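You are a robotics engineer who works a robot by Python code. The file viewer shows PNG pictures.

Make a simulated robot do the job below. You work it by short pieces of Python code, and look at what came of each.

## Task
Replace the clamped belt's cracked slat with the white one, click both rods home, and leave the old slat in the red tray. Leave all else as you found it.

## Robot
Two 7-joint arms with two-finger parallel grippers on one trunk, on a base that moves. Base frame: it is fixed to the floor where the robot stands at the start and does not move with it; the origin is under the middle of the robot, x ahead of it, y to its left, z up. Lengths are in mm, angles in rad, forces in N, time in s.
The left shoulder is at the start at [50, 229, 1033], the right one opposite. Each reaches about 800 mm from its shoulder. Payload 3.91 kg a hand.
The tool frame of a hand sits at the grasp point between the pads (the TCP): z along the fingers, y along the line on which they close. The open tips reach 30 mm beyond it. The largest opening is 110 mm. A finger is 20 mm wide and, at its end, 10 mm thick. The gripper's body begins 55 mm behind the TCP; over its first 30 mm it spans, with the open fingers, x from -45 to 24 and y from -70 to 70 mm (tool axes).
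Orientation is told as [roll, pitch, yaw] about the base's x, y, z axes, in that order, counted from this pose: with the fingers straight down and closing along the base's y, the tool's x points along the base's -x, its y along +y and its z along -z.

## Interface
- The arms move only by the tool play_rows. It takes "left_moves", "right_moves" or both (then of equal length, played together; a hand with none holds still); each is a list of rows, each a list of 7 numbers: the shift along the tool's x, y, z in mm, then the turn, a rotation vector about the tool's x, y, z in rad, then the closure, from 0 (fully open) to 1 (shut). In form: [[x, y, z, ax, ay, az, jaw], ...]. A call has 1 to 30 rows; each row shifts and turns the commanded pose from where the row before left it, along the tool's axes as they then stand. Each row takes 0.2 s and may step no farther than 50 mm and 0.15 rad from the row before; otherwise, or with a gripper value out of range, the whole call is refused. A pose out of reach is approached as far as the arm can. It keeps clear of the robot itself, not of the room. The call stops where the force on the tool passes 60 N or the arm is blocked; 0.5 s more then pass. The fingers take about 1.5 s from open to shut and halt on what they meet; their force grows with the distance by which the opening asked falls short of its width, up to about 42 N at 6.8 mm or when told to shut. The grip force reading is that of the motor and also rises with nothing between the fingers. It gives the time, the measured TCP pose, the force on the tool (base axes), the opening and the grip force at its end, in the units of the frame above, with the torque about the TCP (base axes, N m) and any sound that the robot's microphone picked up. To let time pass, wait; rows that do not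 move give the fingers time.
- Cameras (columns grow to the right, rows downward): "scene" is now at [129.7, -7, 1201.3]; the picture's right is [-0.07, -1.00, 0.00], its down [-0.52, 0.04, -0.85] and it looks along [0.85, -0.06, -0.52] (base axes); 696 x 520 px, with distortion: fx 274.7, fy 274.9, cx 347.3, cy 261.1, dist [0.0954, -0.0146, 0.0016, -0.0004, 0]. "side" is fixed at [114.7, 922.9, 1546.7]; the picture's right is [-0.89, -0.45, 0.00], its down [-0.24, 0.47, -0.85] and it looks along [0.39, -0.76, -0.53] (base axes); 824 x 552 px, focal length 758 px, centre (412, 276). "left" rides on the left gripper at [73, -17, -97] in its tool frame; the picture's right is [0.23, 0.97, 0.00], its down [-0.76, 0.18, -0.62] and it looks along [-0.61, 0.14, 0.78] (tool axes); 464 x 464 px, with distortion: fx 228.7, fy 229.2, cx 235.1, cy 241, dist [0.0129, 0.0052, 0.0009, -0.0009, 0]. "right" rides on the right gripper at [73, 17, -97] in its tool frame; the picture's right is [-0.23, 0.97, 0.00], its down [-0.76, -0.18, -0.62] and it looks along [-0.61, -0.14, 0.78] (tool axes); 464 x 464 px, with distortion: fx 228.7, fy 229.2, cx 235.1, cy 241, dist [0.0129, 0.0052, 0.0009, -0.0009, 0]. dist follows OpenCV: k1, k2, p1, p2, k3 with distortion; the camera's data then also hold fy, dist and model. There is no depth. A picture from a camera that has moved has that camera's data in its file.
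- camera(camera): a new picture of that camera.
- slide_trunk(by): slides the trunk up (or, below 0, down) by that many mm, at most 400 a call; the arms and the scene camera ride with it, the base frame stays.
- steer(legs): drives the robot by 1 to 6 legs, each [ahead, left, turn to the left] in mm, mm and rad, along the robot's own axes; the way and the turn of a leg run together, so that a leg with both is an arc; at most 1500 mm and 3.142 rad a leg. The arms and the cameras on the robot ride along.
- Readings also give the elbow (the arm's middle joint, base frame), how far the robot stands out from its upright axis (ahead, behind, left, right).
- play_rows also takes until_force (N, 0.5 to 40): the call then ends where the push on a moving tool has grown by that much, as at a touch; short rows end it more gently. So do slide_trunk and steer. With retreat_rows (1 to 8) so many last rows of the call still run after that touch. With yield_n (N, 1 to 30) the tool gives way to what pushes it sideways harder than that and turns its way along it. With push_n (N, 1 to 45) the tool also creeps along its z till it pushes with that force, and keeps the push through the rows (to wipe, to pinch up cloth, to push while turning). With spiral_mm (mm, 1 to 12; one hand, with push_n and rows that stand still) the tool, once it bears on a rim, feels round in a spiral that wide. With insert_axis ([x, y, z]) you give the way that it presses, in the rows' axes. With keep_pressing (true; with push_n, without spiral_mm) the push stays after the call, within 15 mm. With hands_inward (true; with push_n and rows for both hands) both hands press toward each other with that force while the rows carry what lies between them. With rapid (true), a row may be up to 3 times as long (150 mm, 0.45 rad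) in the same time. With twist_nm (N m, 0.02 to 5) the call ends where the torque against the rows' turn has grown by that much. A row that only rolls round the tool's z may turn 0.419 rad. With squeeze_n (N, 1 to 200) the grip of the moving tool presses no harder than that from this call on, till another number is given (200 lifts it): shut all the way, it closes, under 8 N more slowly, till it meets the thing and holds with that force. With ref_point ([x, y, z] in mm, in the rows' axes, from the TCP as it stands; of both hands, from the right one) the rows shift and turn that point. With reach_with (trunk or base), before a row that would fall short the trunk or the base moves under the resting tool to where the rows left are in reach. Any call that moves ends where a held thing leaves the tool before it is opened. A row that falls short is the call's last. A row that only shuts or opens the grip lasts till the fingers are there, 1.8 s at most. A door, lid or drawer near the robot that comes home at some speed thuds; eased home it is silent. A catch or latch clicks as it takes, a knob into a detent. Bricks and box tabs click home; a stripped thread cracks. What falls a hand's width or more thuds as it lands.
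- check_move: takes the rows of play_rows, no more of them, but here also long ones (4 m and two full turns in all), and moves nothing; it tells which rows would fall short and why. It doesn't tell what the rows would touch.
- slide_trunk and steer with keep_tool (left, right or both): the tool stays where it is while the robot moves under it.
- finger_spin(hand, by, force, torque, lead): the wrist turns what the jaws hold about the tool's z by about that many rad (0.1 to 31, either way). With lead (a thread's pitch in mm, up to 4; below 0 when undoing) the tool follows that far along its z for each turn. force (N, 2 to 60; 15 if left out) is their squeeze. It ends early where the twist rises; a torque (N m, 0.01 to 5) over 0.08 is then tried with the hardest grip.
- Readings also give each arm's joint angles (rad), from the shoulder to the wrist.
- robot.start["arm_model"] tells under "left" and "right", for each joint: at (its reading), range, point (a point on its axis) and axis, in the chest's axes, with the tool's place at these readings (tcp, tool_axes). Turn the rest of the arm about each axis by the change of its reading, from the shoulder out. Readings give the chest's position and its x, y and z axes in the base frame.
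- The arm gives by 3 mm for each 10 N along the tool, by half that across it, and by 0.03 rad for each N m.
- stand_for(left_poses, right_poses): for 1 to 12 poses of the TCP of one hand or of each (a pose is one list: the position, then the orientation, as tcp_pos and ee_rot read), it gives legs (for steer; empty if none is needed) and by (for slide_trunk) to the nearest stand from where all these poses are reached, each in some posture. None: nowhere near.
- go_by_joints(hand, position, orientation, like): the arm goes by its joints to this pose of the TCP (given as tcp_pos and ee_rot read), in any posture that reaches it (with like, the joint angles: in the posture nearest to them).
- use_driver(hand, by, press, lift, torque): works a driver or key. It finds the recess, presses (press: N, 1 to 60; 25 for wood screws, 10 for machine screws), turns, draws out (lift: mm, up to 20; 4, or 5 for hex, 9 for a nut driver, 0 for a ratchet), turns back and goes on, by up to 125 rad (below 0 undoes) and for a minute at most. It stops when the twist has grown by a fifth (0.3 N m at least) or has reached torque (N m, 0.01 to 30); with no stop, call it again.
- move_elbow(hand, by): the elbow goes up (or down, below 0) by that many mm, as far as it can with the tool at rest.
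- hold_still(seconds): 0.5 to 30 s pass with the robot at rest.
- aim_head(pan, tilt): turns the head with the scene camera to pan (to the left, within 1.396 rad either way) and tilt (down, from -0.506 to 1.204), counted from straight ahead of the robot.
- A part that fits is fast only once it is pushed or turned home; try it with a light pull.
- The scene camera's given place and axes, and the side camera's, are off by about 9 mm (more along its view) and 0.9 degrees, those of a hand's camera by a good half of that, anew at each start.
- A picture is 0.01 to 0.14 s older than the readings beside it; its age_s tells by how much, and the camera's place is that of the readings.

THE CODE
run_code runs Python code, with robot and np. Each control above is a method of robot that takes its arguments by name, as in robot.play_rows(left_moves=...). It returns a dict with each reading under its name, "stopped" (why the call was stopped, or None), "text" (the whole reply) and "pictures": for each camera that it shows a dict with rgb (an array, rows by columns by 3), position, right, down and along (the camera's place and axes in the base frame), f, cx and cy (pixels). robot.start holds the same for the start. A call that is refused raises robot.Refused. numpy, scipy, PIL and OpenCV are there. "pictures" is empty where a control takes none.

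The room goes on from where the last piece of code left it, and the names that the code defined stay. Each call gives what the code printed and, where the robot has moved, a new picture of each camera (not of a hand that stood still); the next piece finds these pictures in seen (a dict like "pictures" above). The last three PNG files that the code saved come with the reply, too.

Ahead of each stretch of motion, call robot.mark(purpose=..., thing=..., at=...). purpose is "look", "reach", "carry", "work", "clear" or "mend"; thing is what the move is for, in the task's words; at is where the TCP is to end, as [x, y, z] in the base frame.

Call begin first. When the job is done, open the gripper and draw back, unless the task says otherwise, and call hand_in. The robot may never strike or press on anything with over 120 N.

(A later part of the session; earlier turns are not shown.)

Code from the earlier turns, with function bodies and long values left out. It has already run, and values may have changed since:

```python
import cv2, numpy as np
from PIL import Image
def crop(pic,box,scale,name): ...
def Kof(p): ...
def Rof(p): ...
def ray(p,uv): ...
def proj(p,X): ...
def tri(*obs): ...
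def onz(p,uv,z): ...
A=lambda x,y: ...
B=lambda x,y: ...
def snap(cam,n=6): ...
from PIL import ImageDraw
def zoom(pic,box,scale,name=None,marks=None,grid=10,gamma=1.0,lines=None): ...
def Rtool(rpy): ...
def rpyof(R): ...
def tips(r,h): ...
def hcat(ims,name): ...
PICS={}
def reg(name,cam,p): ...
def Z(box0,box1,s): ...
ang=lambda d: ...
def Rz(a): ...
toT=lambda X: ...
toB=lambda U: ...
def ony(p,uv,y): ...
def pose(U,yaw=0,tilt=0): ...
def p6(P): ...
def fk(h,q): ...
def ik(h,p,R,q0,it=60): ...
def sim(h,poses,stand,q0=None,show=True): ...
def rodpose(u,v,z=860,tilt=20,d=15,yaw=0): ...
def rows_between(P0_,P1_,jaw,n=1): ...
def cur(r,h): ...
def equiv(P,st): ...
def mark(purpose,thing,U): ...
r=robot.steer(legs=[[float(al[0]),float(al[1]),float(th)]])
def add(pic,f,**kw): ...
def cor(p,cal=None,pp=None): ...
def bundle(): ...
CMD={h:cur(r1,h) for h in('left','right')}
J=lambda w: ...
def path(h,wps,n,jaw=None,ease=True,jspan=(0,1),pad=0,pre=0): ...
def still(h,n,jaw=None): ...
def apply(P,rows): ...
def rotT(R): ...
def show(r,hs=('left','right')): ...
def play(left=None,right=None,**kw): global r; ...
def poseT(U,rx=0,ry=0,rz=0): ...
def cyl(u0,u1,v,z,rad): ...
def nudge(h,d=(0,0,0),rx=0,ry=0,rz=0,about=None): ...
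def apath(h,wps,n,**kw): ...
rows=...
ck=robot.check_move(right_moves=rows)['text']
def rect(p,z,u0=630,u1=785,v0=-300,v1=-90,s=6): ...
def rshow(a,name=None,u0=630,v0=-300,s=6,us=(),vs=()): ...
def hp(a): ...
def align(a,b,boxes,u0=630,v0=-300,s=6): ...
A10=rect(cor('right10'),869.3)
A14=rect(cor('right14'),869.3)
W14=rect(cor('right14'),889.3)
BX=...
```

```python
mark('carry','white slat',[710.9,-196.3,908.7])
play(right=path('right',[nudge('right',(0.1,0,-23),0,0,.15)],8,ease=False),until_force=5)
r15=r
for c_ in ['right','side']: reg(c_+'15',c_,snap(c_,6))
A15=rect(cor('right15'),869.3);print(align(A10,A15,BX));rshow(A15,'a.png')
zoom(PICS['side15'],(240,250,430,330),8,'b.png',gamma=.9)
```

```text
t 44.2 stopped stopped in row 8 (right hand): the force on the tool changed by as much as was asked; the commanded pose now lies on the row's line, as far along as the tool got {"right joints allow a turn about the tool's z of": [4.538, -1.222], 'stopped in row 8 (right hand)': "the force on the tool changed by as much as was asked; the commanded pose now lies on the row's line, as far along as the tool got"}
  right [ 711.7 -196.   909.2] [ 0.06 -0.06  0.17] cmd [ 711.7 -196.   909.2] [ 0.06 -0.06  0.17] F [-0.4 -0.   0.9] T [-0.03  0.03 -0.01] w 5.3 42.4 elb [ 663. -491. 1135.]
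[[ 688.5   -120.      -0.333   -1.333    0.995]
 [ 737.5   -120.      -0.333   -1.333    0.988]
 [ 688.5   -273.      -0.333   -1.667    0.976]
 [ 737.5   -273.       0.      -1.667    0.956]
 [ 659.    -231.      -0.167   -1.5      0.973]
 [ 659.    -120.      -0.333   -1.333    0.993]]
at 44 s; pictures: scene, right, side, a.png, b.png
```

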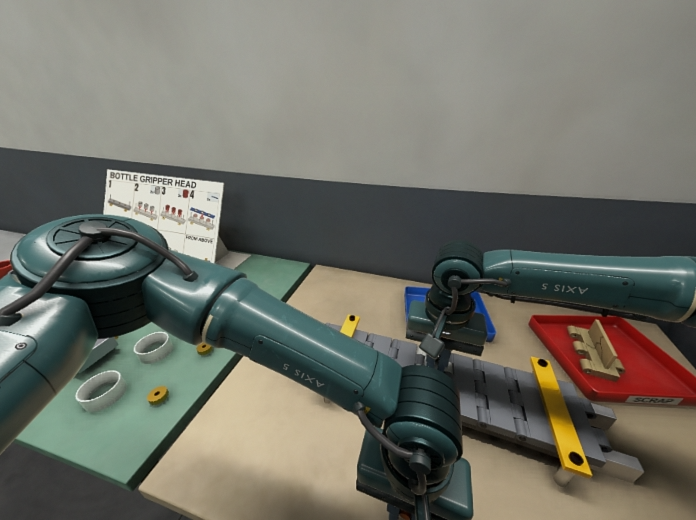

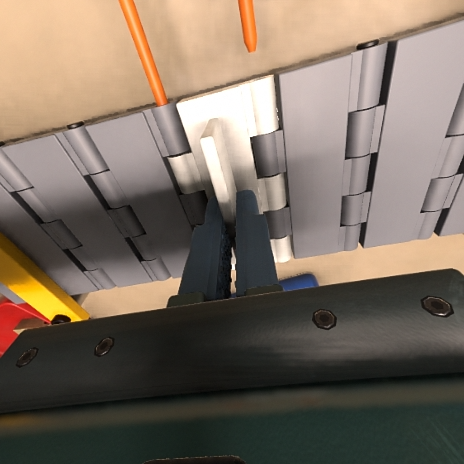

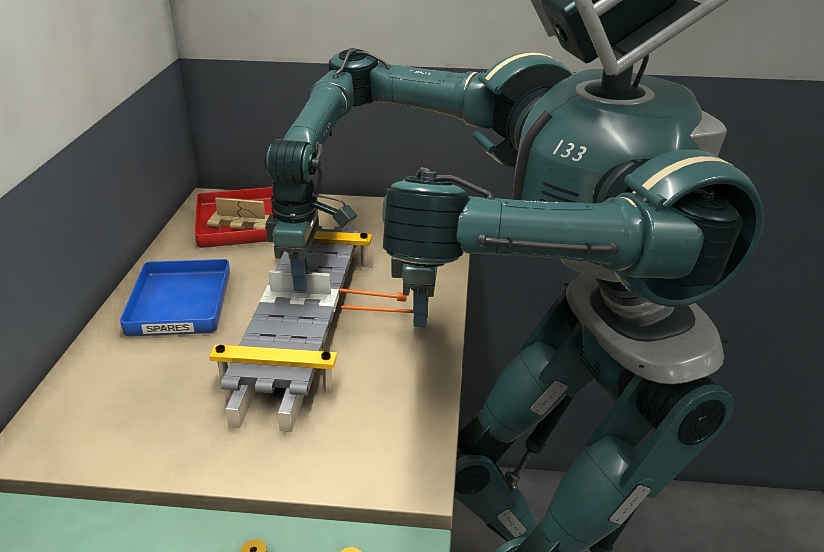

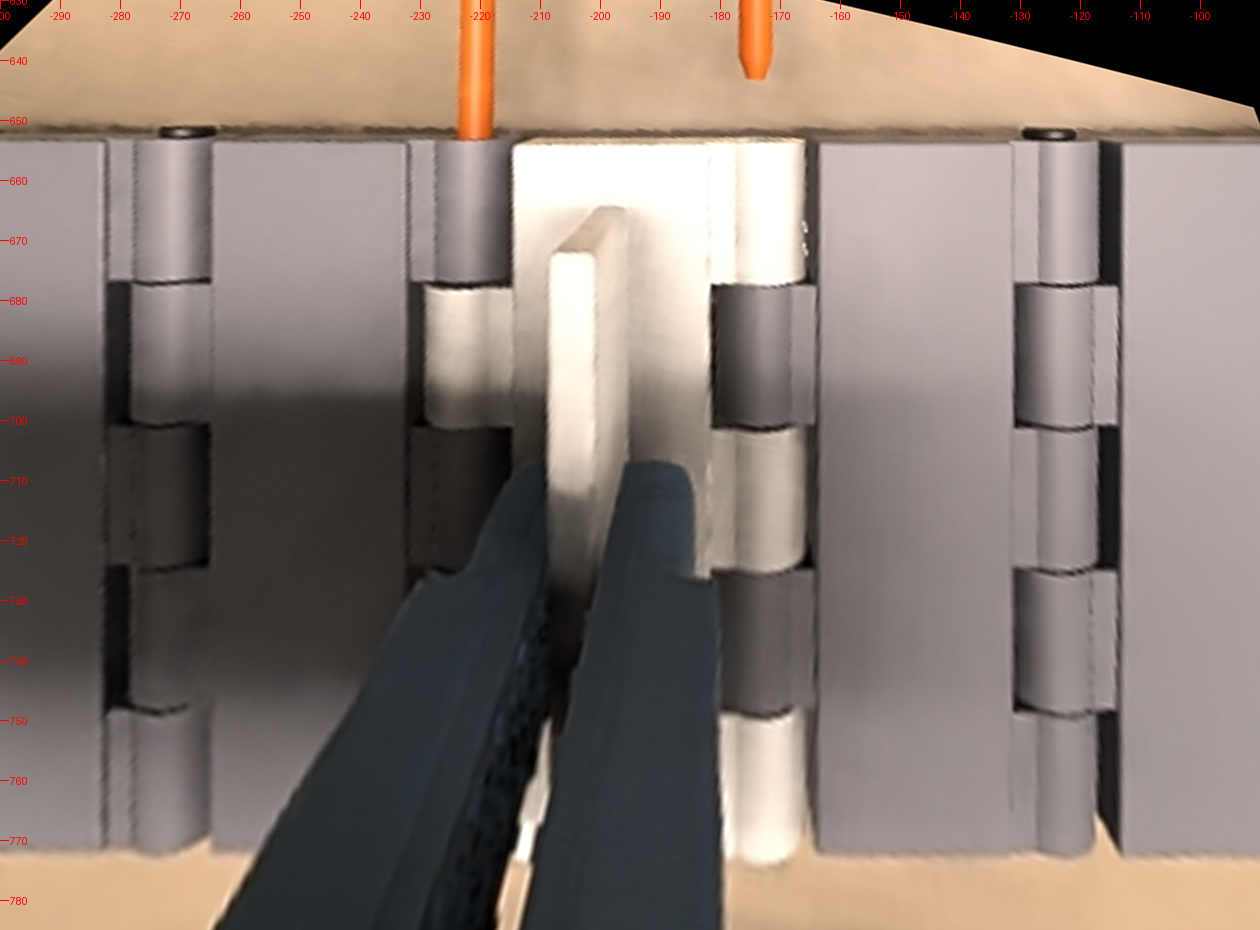

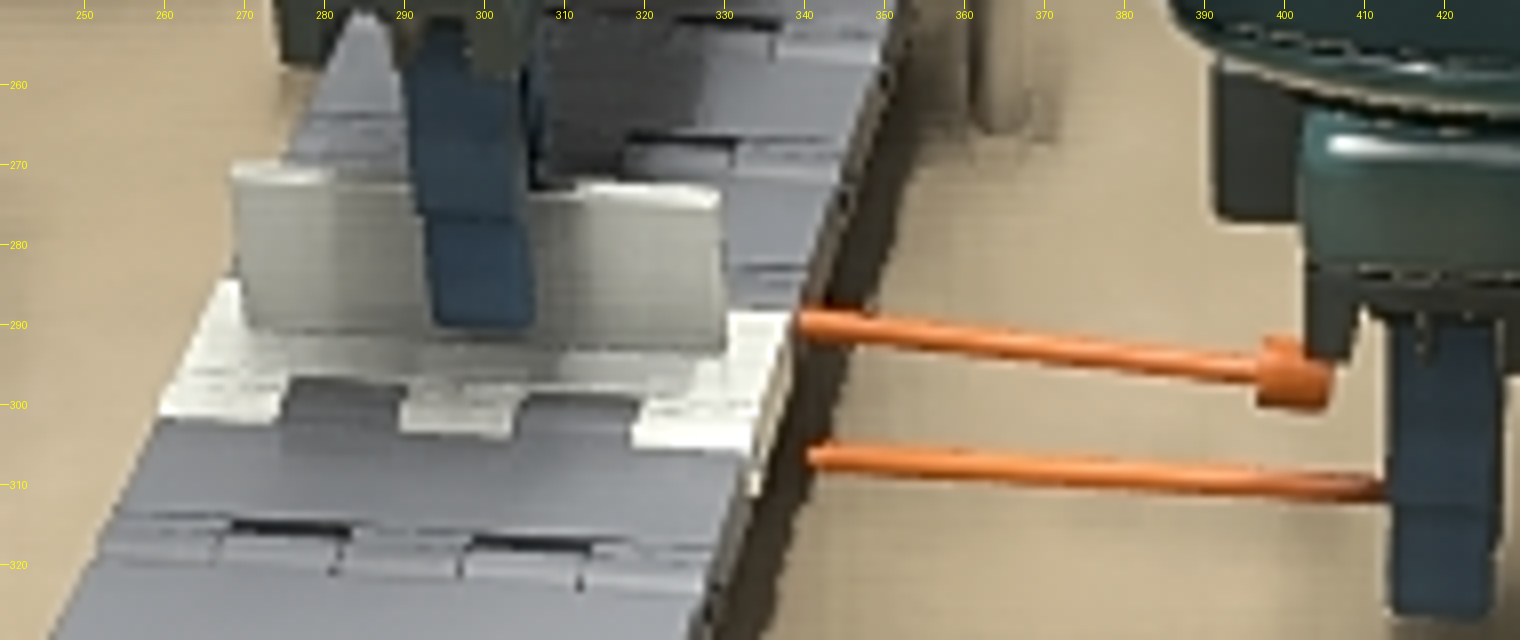

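```python
mark('work','left rod',[641.5,-170.3,873])
play(path('left',[nudge('left',(8,1.0,-.3)),nudge('left',(24,1.0,-.3))],5,ease=False),until_force=6)
r16=r
for c_ in ['right','side']: reg(c_+'16',c_,snap(c_,4))
A16=rect(cor('right16'),869.3);rshow(A16,'a.png')
zoom(PICS['side16'],(240,250,430,330),8,'b.png',gamma=.9,lines=[proj(cor('side5'),toB([[u,-170.2,861.3] for u in(520,680)]))])
```

```text
t 45.6 stopped None {"left joints allow a turn about the tool's z of": [1.222, -4.712]}
  left [ 539.5 -170.5  872.6] [-0.17  0.11 -0.17] cmd [ 536.5 -168.   872.7] [ 0.1 -0.1  0.1] F [ 0.3 -0.  -0.3] T [-0.01  0.    0.01] w 13.7 41.4 elb [ 491.  107. 1167.]
at 46 s; pictures: scene, left, side, a.png, b.png
```

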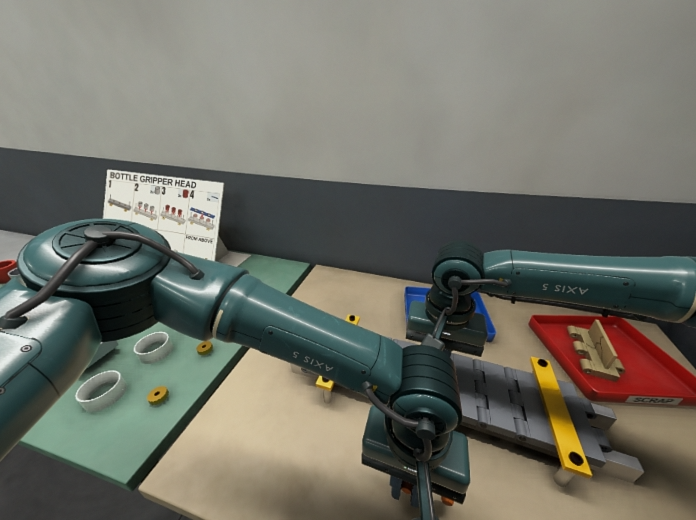

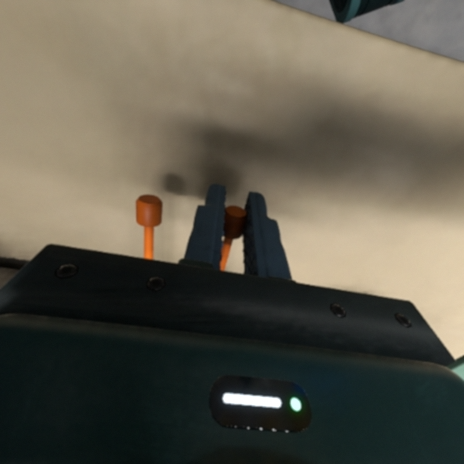

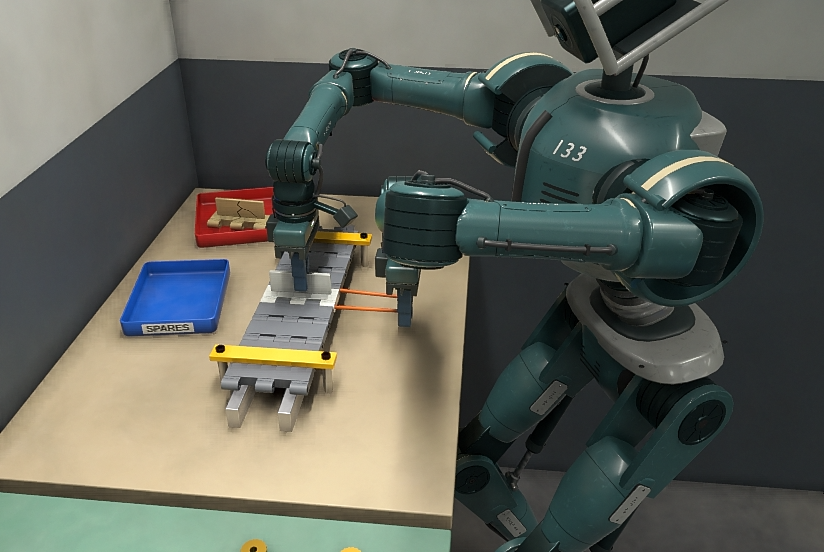

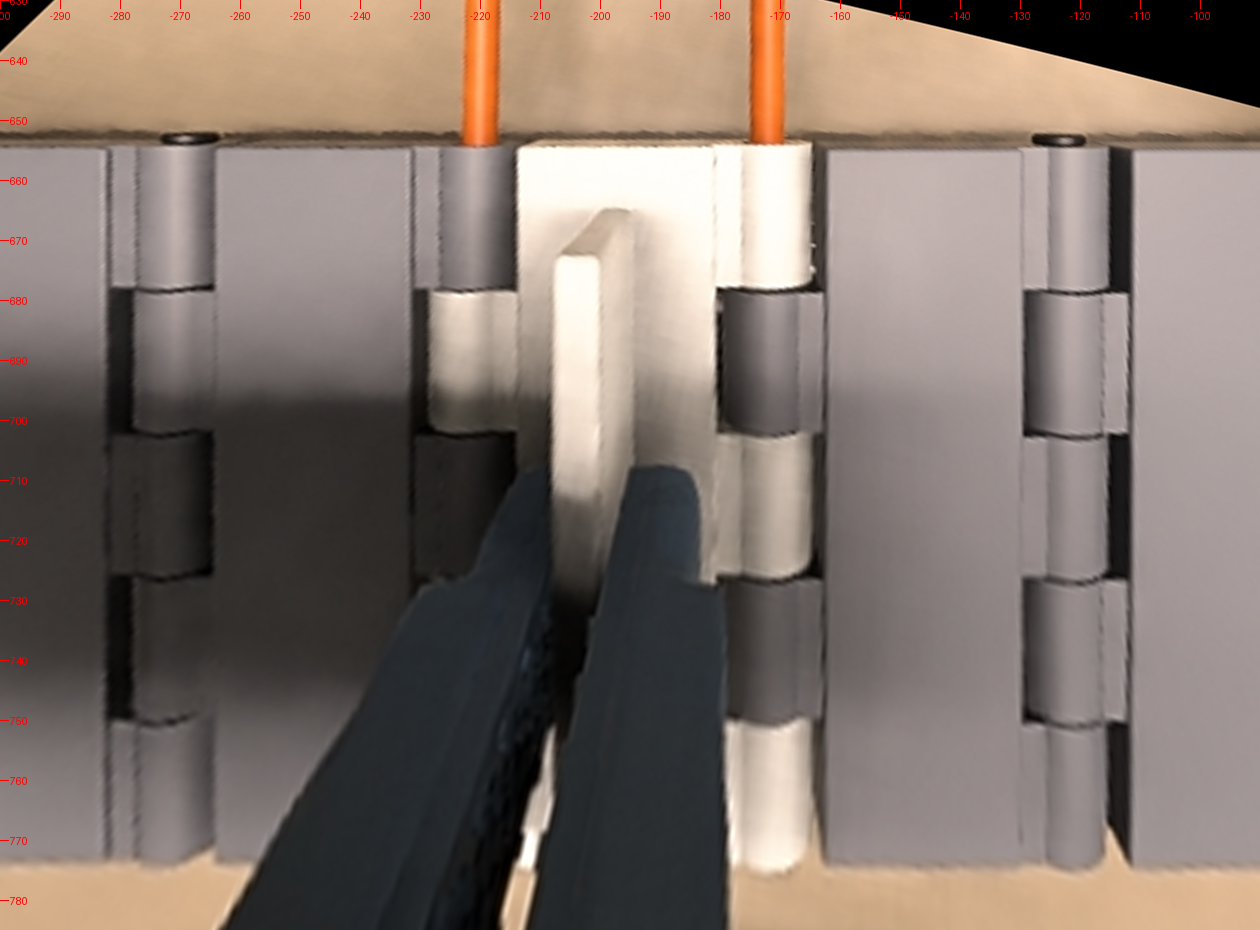

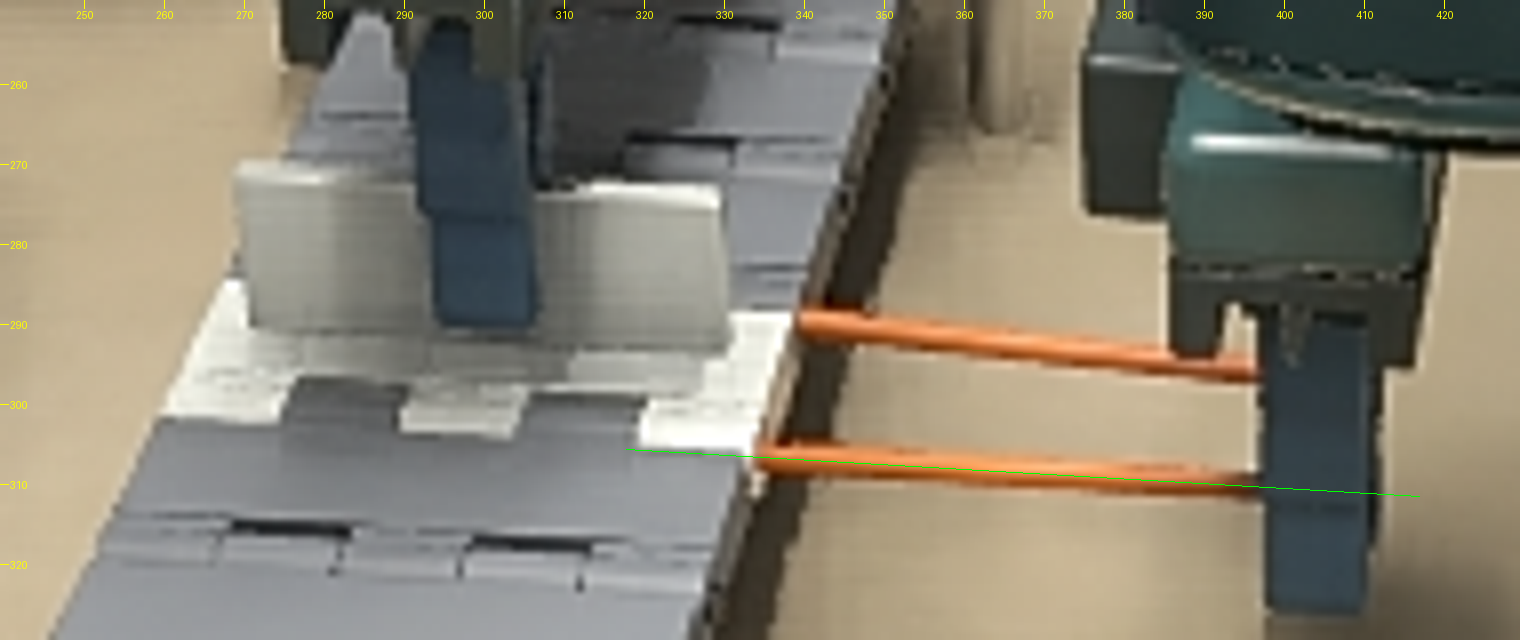

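```python
mark('clear','white slat',[838,-225,1000])
rows=still('right',1,J(22))
play(right=rows)
play(right=apath('right',[poseT([722,-197,955]),poseT([838,-225,1000])],8,jaw=0.,jspan=(.25,1)))
mark('work','left rod',[641.5,-170.3,873])
play(path('left',[nudge('left',(92,-.3,0))],18,ease=False),until_force=8)
zoom(snap('left',3),(120,150,380,310),4,'a.png',gamma=.7,marks=[(234.5,212.5)])
```

```text
t 46.1 stopped None {'left_mean force': [-0.14, 0.08, -0.12], 'right_mean force': [0.25, 0.25, 0.04], "right joints allow a turn about the tool's z of": [4.538, -1.222]}
  right [ 710.2 -196.9  910.6] [ 0.06 -0.06  0.17] cmd [ 711.7 -196.   909.2] [ 0.06 -0.06  0.17] F [-0.9 -0.9 -0.3] T [-0.03 -0.02 -0.03] w 22.5 0.1 elb [ 663. -491. 1135.]
t 48.1 stopped None {"right joints allow a turn about the tool's z of": [5.061, -0.873]}
  right [ 836.9 -225.5 1000.1] [ 0.23  0.34 -0.23] cmd [ 838. -225. 1000.] [-0.  0.  0.] F [-0.   0.2  0.6] T [0.01 0.01 0.02] w 109.9 0.0 elb [ 668. -475. 1166.]
t 52.1 stopped None {"left joints allow a turn about the tool's z of": [0.873, -5.061]}
  left [ 630.3 -170.6  872.5] [-0.23  0.17  0.  ] cmd [ 628.5 -168.3  872.7] [ 0.1 -0.1  0.1] F [-0.2  0.2  0.5] T [0.03 0.01 0.03] w 13.7 41.9 elb [ 497.   86. 1149.]
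at 52 s; pictures: scene, right, left, side, a.png
```

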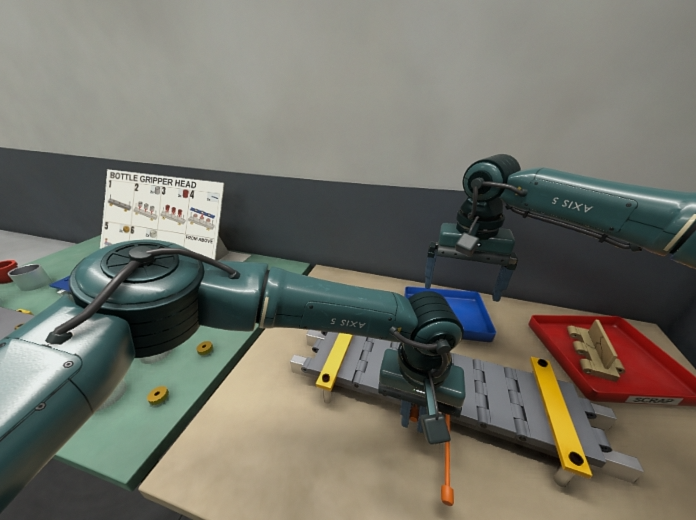

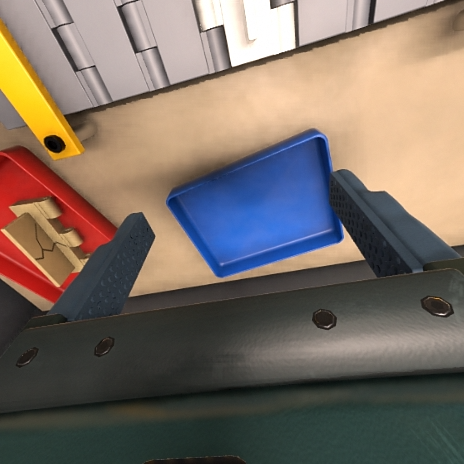

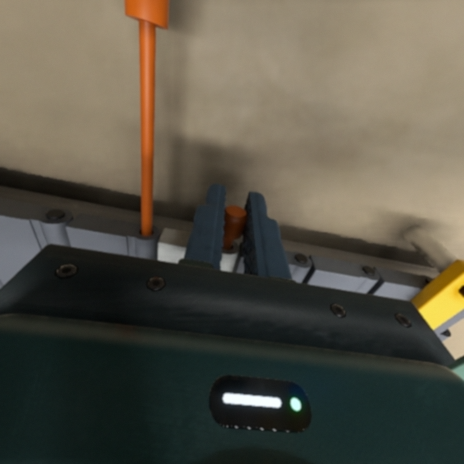

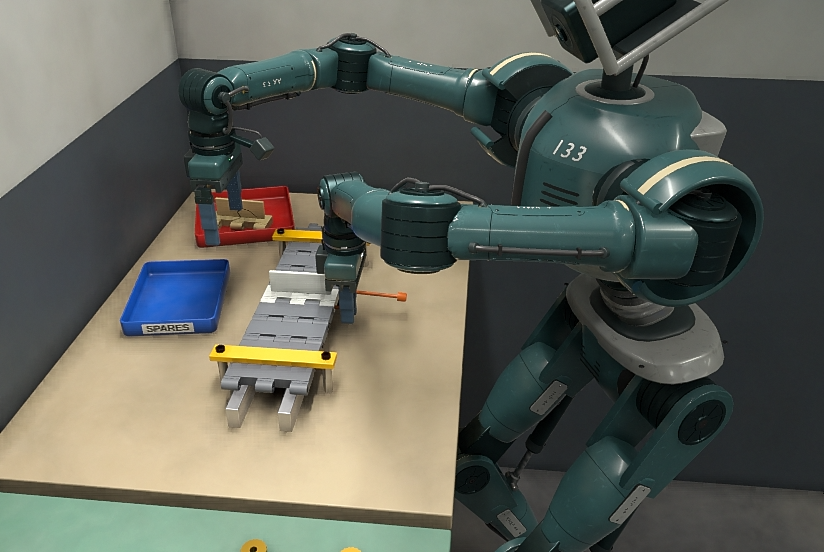

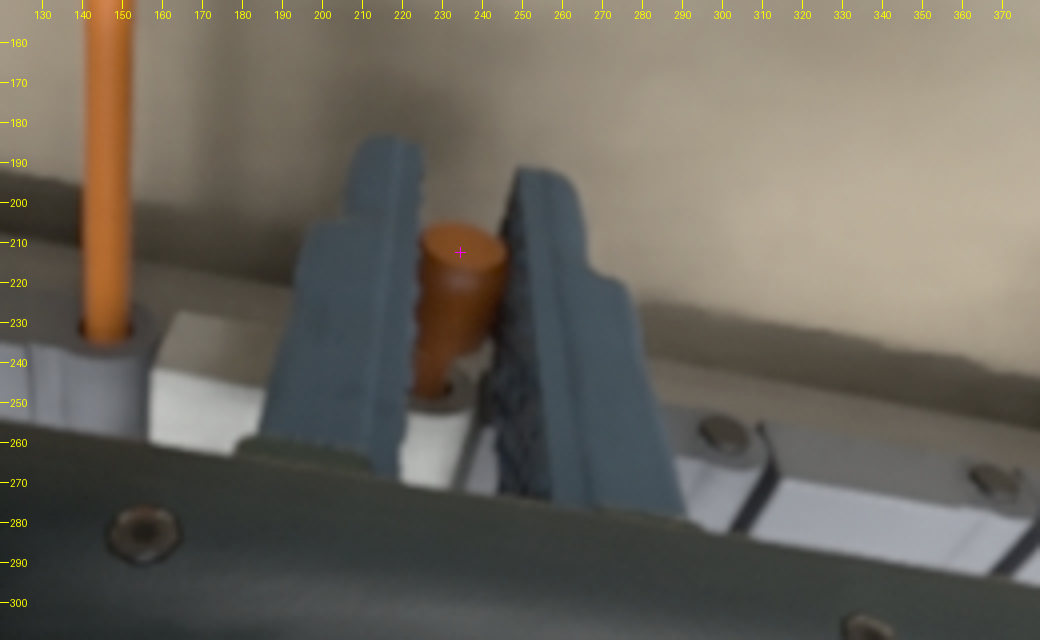

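```python
mark('work','left rod',[641.5,-170.3,873])
play(path('left',[nudge('left',(15,0,0))],7,ease=False),until_force=26)
reg('left17','left',snap('left',4))
hcat([zoom(PICS[k],(130,170,330,290),4.5,gamma=.7,marks=[(234.5,212.5)]) for k in('left7','left17')],'a.png')
```

```text
t 53.9 stopped None {"left joints allow a turn about the tool's z of": [0.873, -5.236], 'heard': 'snap'}
  left [ 643.  -169.9  872.5] [-0.23  0.34 -0.17] cmd [ 643.5 -168.3  872.7] [ 0.1 -0.1  0.1] F [-7.5  1.9 -0.1] T [-0.02 -0.05  0.  ] w 13.7 42.5 elb [ 498.   79. 1146.]
at 54 s; pictures: scene, left, side, a.png
```

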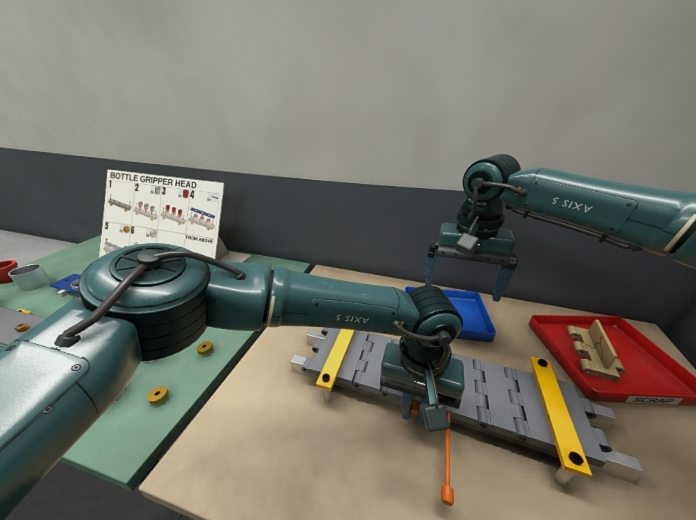

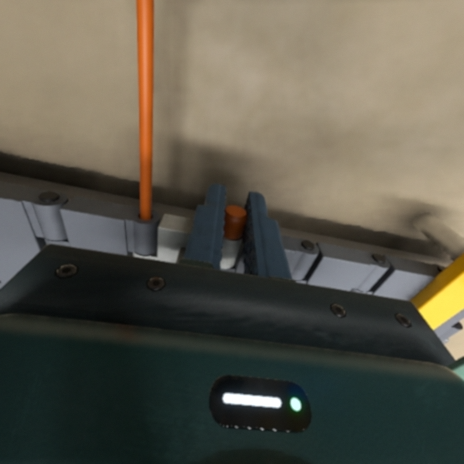

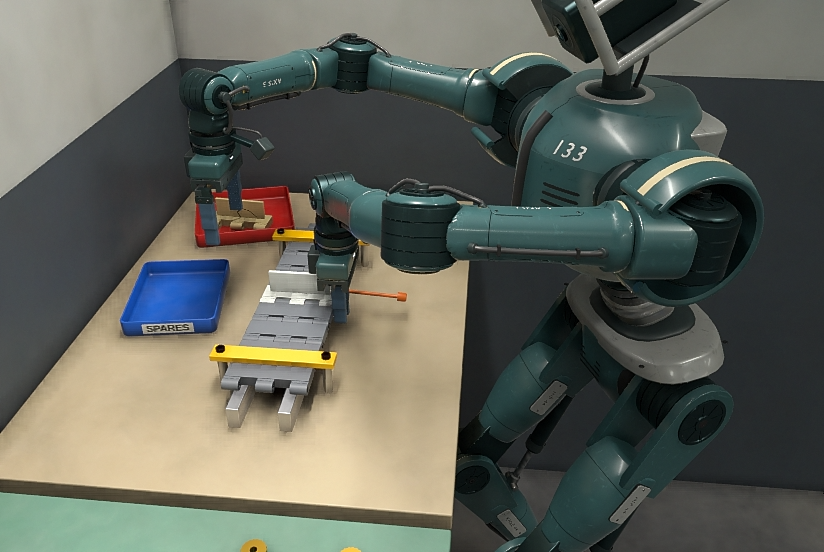

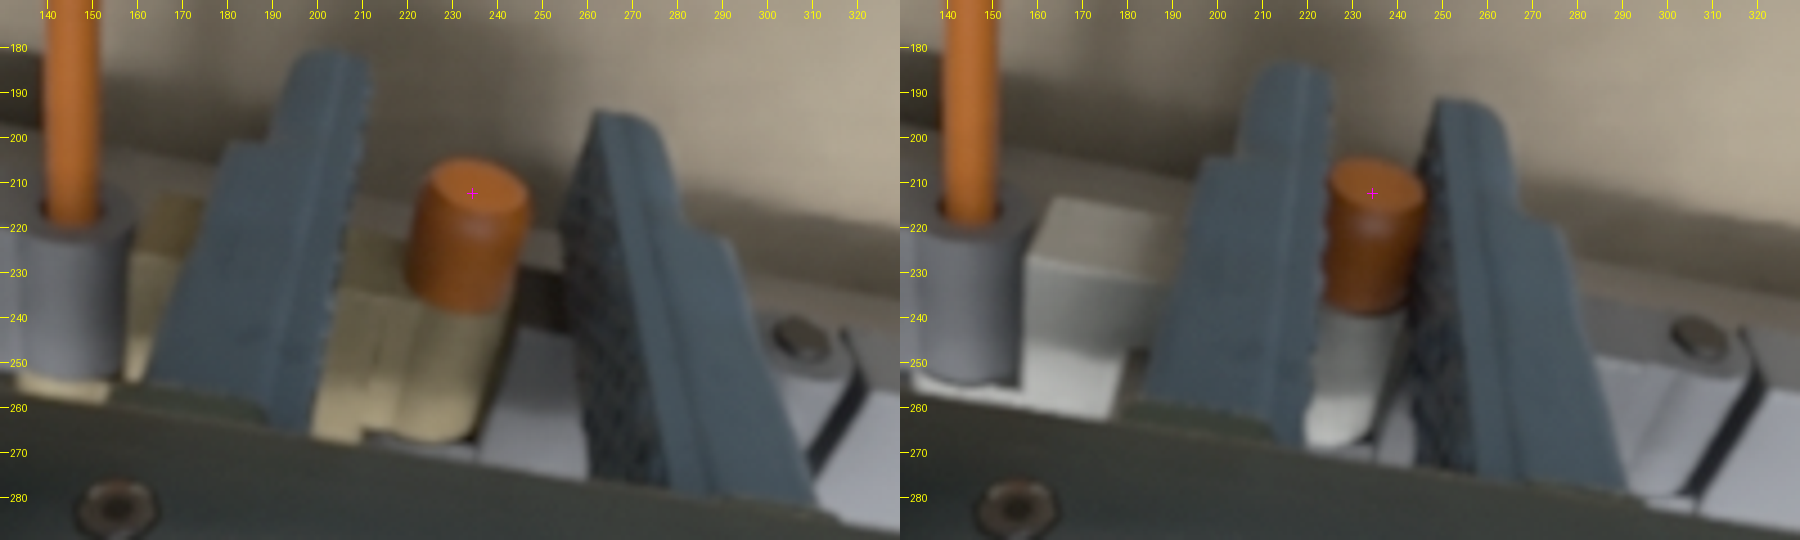

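```python
play(path('left',[nudge('left',(2.2,0,0))],2,ease=False)+still('left',2))
reg('left18','left',snap('left',6))
hcat([zoom(PICS[k],(195,190,330,280),4.5,gamma=.7,marks=[(234.5,212.5)]) for k in('left7','left17','left18')],'a.png')
for k in('left7','left17','left18'):
    a_=PICS[k]['rgb'].astype(int);print(k,a_[235:245,232].tolist())
```

```text
t 54.8 stopped None {'left_mean force': [-13.93, -1.12, 1.25], 'right_mean force': [0.2, -0.12, -0.26], "left joints allow a turn about the tool's z of": [0.873, -5.236]}
  left [ 643.  -169.9  872.5] [-0.11  0.4  -0.23] cmd [ 645.7 -168.3  872.7] [ 0.1 -0.1  0.1] F [-13.7   4.    1.2] T [0.03 0.02 0.05] w 13.7 42.1 elb [ 498.   81. 1146.]
left7 [[82, 38, 12], [82, 38, 12], [82, 40, 14], [78, 42, 17], [76, 48, 26], [76, 58, 38], [76, 64, 45], [74, 66, 47], [73, 66, 47], [73, 66, 47]]
left17 [[58, 28, 11], [59, 28, 11], [59, 30, 14], [54, 30, 17], [43, 27, 19], [46, 39, 34], [61, 60, 57], [65, 66, 64], [64, 66, 64], [63, 65, 63]]
left18 [[58, 27, 9], [60, 28, 11], [61, 31, 14], [54, 29, 16], [43, 27, 18], [46, 38, 34], [61, 59, 57], [64, 65, 64], [63, 65, 63], [62, 64, 62]]
at 55 s; pictures: scene, side, a.png
```

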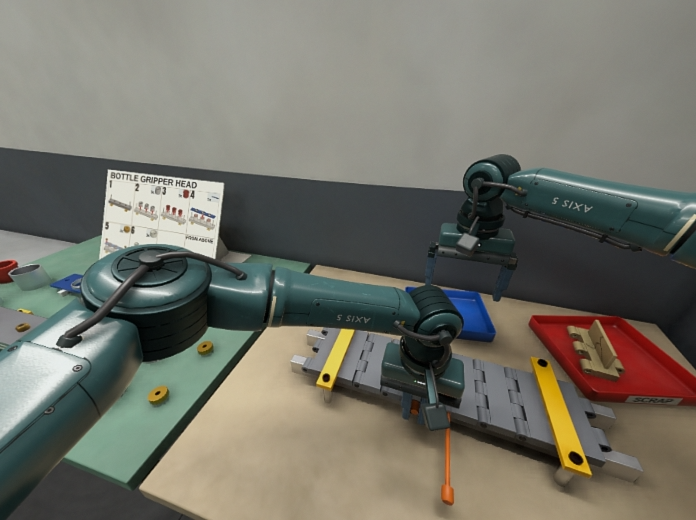

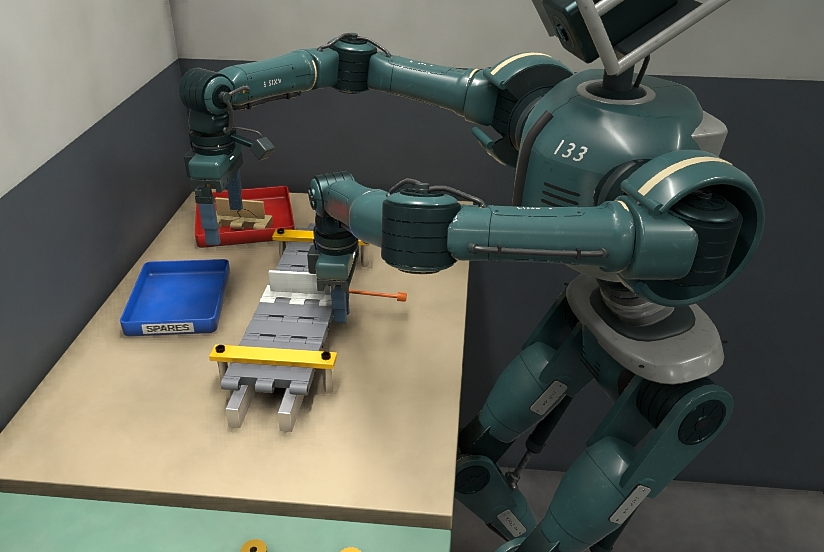

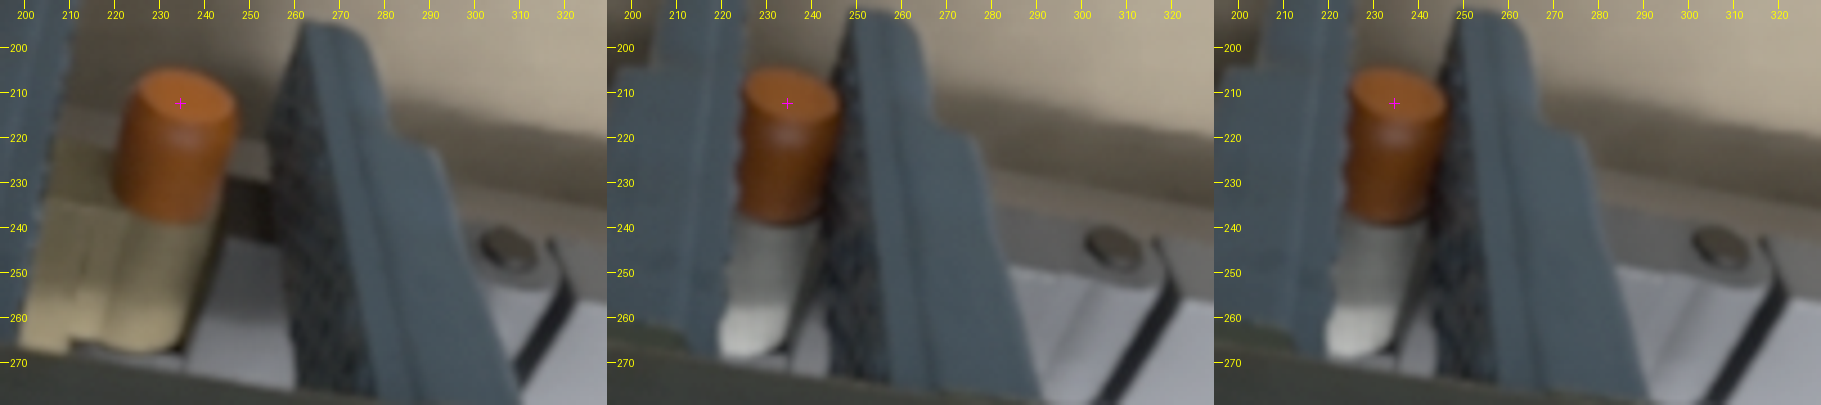

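```python
play(path('left',[nudge('left',(-6.7,0,0))],3,ease=False)+still('left',2))
reg('left19','left',snap('left',6))
hcat([zoom(PICS[k],(195,190,330,280),4.5,gamma=.7,marks=[(234.5,212.5)]) for k in('left7','left18','left19')],'a.png')
reg('side19','side',snap('side',6));reg('scene19','scene',snap('scene',6))
mod=[toB([[u,-221,861.3] for u in np.linspace(530,680,12)])]+cyl(541,556.5,-221.5,856.3,7.3)
hcat([zoom(PICS['side19'],(345,270,425,320),10,lines=[proj(cor('side5'),m) for m in mod]),zoom(PICS['scene19'],(420,410,480,515),8,lines=[proj(cor('scene19'),m) for m in mod])],'b.png')
```

```text
t 55.9 stopped None {'left_mean force': [2.22, 1.38, -0.42], 'right_mean force': [-0.09, -0.29, -0.41], "left joints allow a turn about the tool's z of": [0.873, -5.236]}
  left [ 643.  -169.9  872.5] [-0.17  0.23 -0.17] cmd [ 639.  -168.3  872.7] [ 0.1 -0.1  0.1] F [2.7 1.  0.2] T [ 0.06  0.1  -0.02] w 13.7 42.5 elb [ 499.   78. 1144.]
at 56 s; pictures: scene, side, a.png, b.png
```

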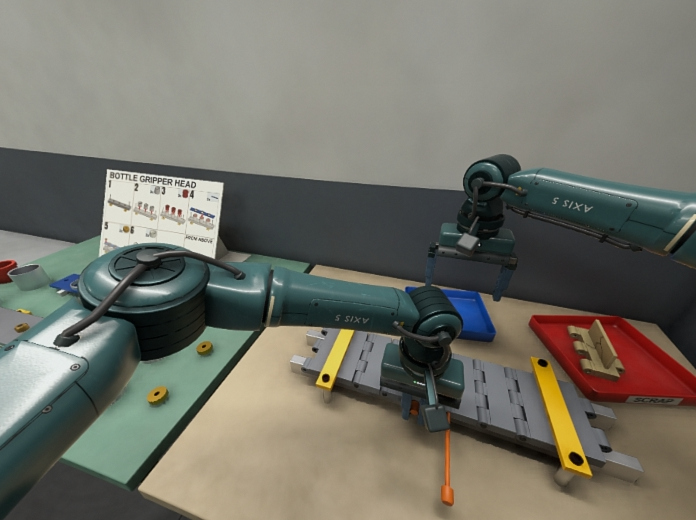

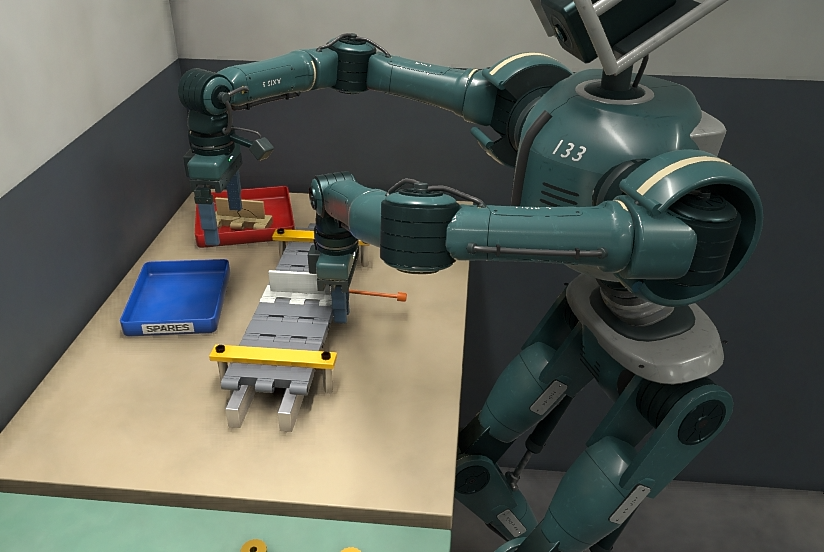

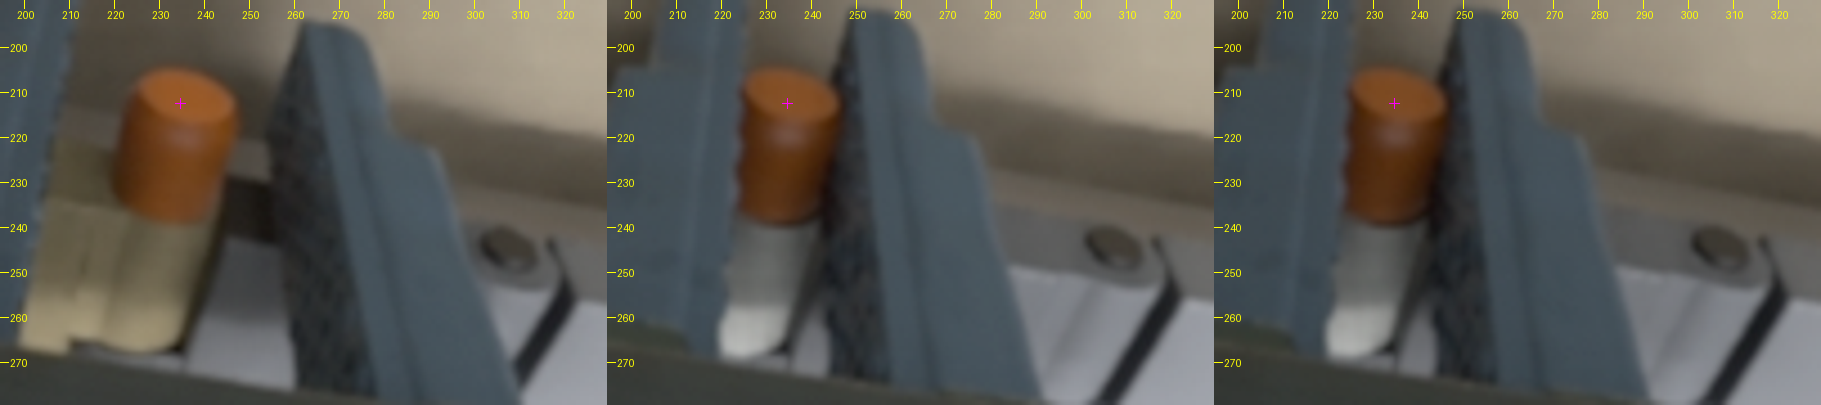

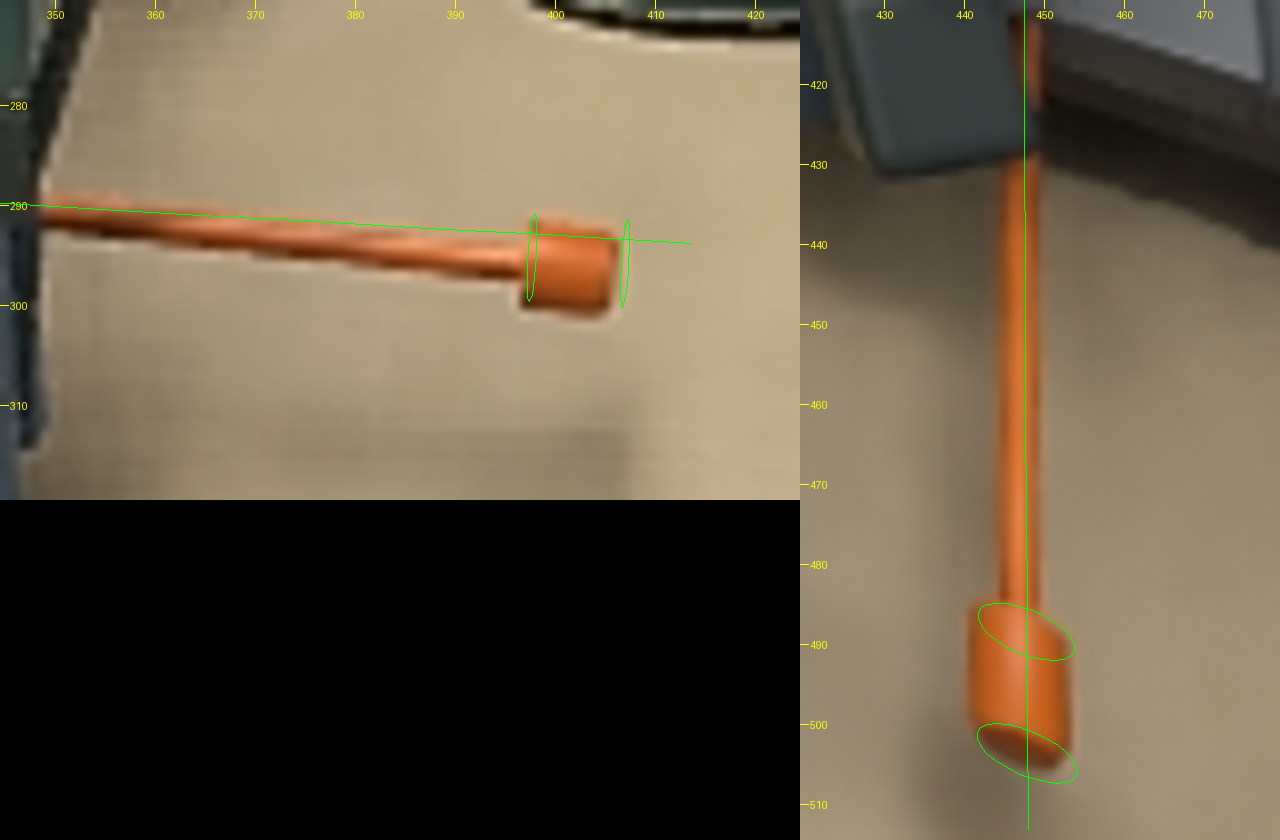

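```python
mark('clear','left rod',[635,-171,912])
play(still('left',1,J(30)))
sv=CMD['left'];CMD['left']=poseT([543.7,-219.0,873],.15,-.1,.15);R_LEVEL=CMD['left'];G=nudge('left',ry=-2.9,about=[663,-221,861.3]);CMD['left']=sv
print(toT(G[0]))
mark('reach','right rod',toT(G[0]))
play(apath('left',[poseT([632,-170,912],.1,-.3,.1),poseT([556,-217,911],.15,-2.6,.15),G],10))
r20=r
for c_ in['left','side']: reg(c_+'20',c_,snap(c_,4))
hcat([zoom(PICS[k],(160,160,320,290),5,gamma=.7,marks=[(234.5,211)]) for k in('left8','left20')],'a.png')
```

```text
t 56.7 stopped None {'left_mean force': [0.71, 0.33, 0.12], 'right_mean force': [0.06, -0.03, 0.09], "left joints allow a turn about the tool's z of": [0.873, -5.236]}
  left [ 640.9 -171.1  875. ] [-0.23  0.23 -0.17] cmd [ 639.  -168.3  872.7] [ 0.1 -0.1  0.1] F [-0.3  0.6 -0.6] T [ 0.01 -0.01 -0.02] w 30.4 0.1 elb [ 498.   84. 1144.]
[ 543.261 -219.     866.949]
t 59.1 stopped None {"left joints allow a turn about the tool's z of": [1.396, -4.538]}
  left [ 542.6 -222.6  866.5] [-0.17 -2.64 -0.17] cmd [ 543.3 -219.   866.9] [ 0.14 -3.    0.15] F [-1.   0.4  0.1] T [ 0.    0.01 -0.02] w 30.4 0.0 elb [ 500.   57. 1167.]
at 59 s; pictures: scene, left, side, a.png
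```

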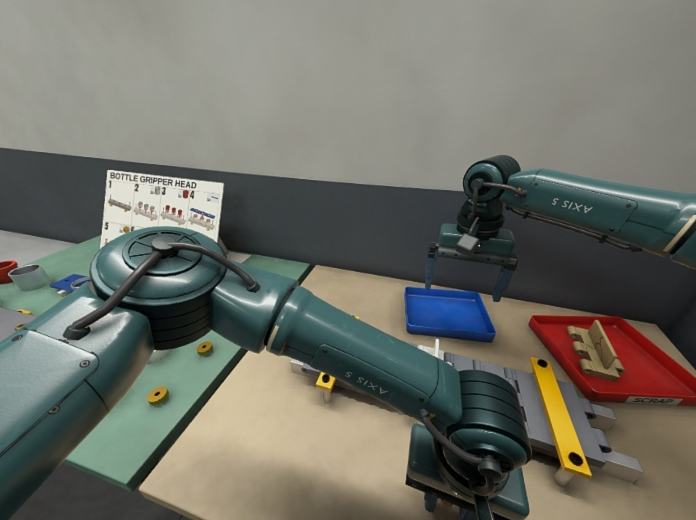

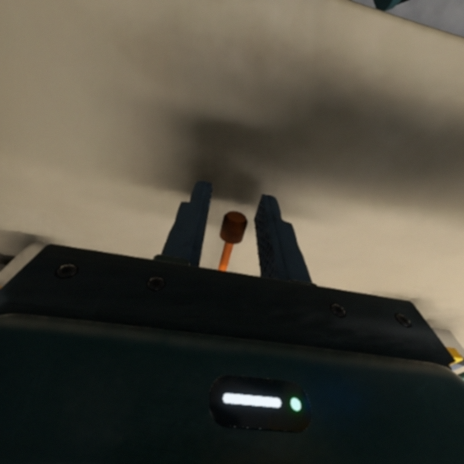

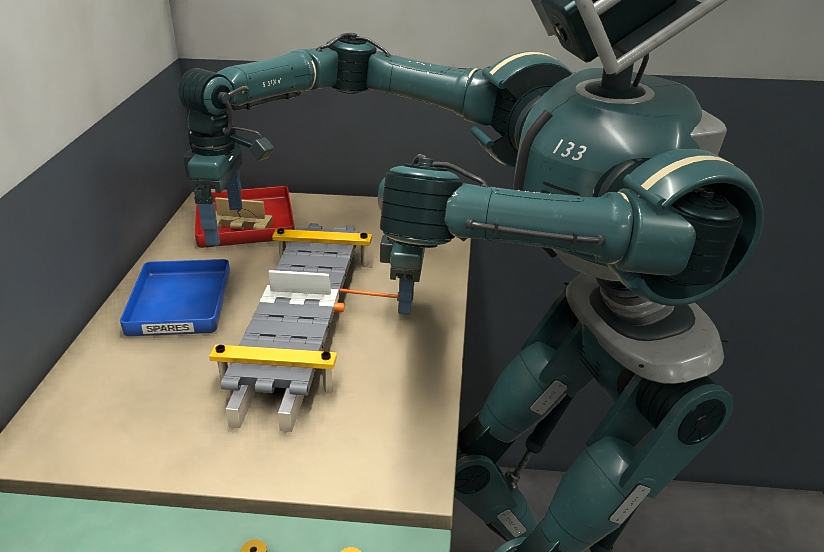

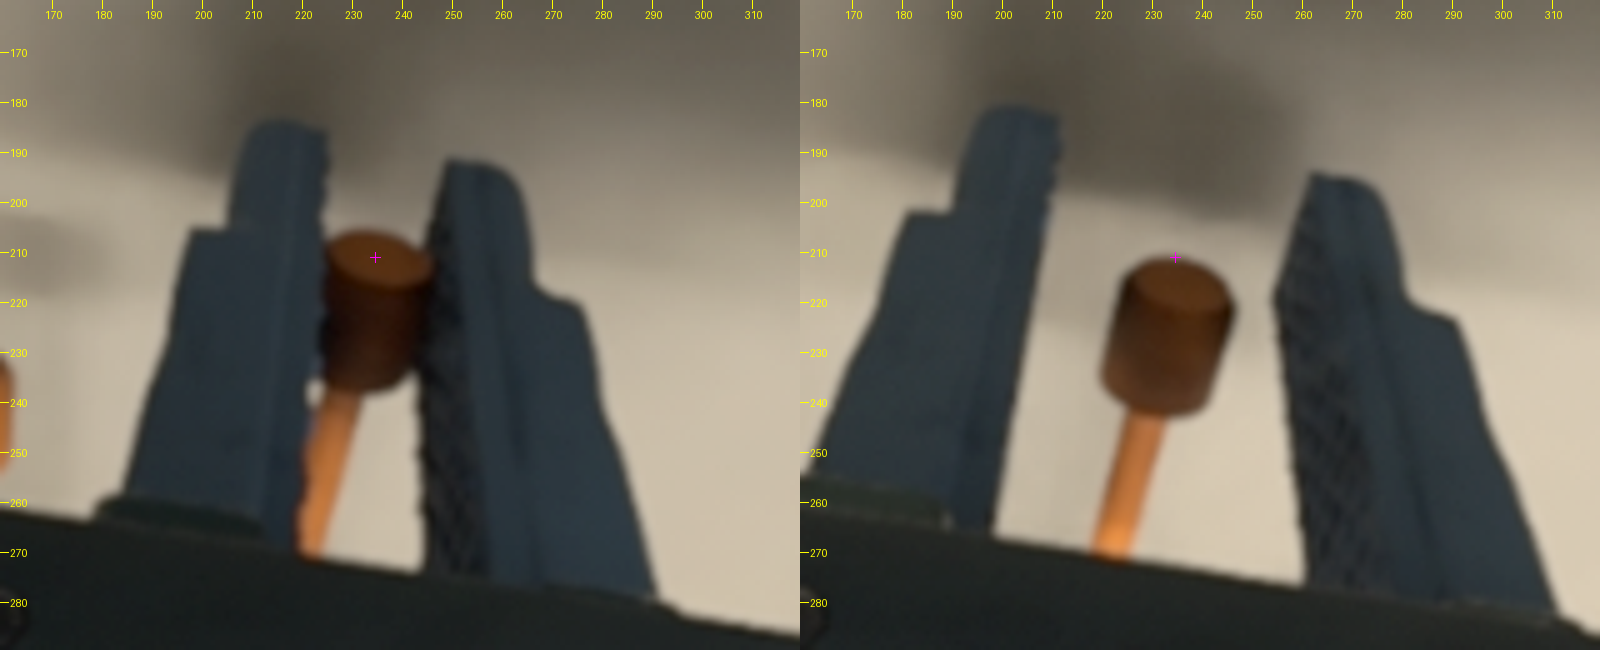

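```python
play(path('left',[nudge('left',(2.0,.8,0.1))],2,J(19))+still('left',1,1.0))
reg('left21','left',snap('left',4))
mark('work','right rod',[641.5,-221.2,873])
play(path('left',[nudge('left',(0.5,0,0),ry=2.8,about=[663,-221,861.3])],3))
r22=r
for c_ in['left','side']: reg(c_+'22',c_,snap(c_,5))
hcat([zoom(PICS[k],(190,170,290,280),5,gamma=.7,marks=[(234.5,211)]) for k in('left8','left21','left22')],'a.png')
zoom(PICS['side22'],(310,265,430,325),10,'b.png',lines=[proj(cor('side5'),mod[0])],gamma=.8)
```

```text
t 60.3 stopped None {"left joints allow a turn about the tool's z of": [1.396, -4.538]}
  left [ 545.2 -220.2  867.9] [-0.23 -2.69  0.  ] cmd [ 545.3 -218.2  867. ] [ 0.14 -3.    0.15] F [-0.5  0.6  1. ] T [ 0.02 -0.02  0.  ] w 13.1 42.6 elb [ 499.   58. 1165.]
t 61.2 stopped None {"left joints allow a turn about the tool's z of": [1.222, -4.712]}
  left [ 546.4 -220.   873. ] [-0.34 -0.29 -0.06] cmd [ 546.2 -218.2  872.8] [ 0.15 -0.2   0.15] F [-0.7  0.5  0.9] T [-0.   -0.06 -0.1 ] w 13.1 42.4 elb [ 498.   61. 1164.]
at 61 s; pictures: scene, left, side, a.png, b.png
```

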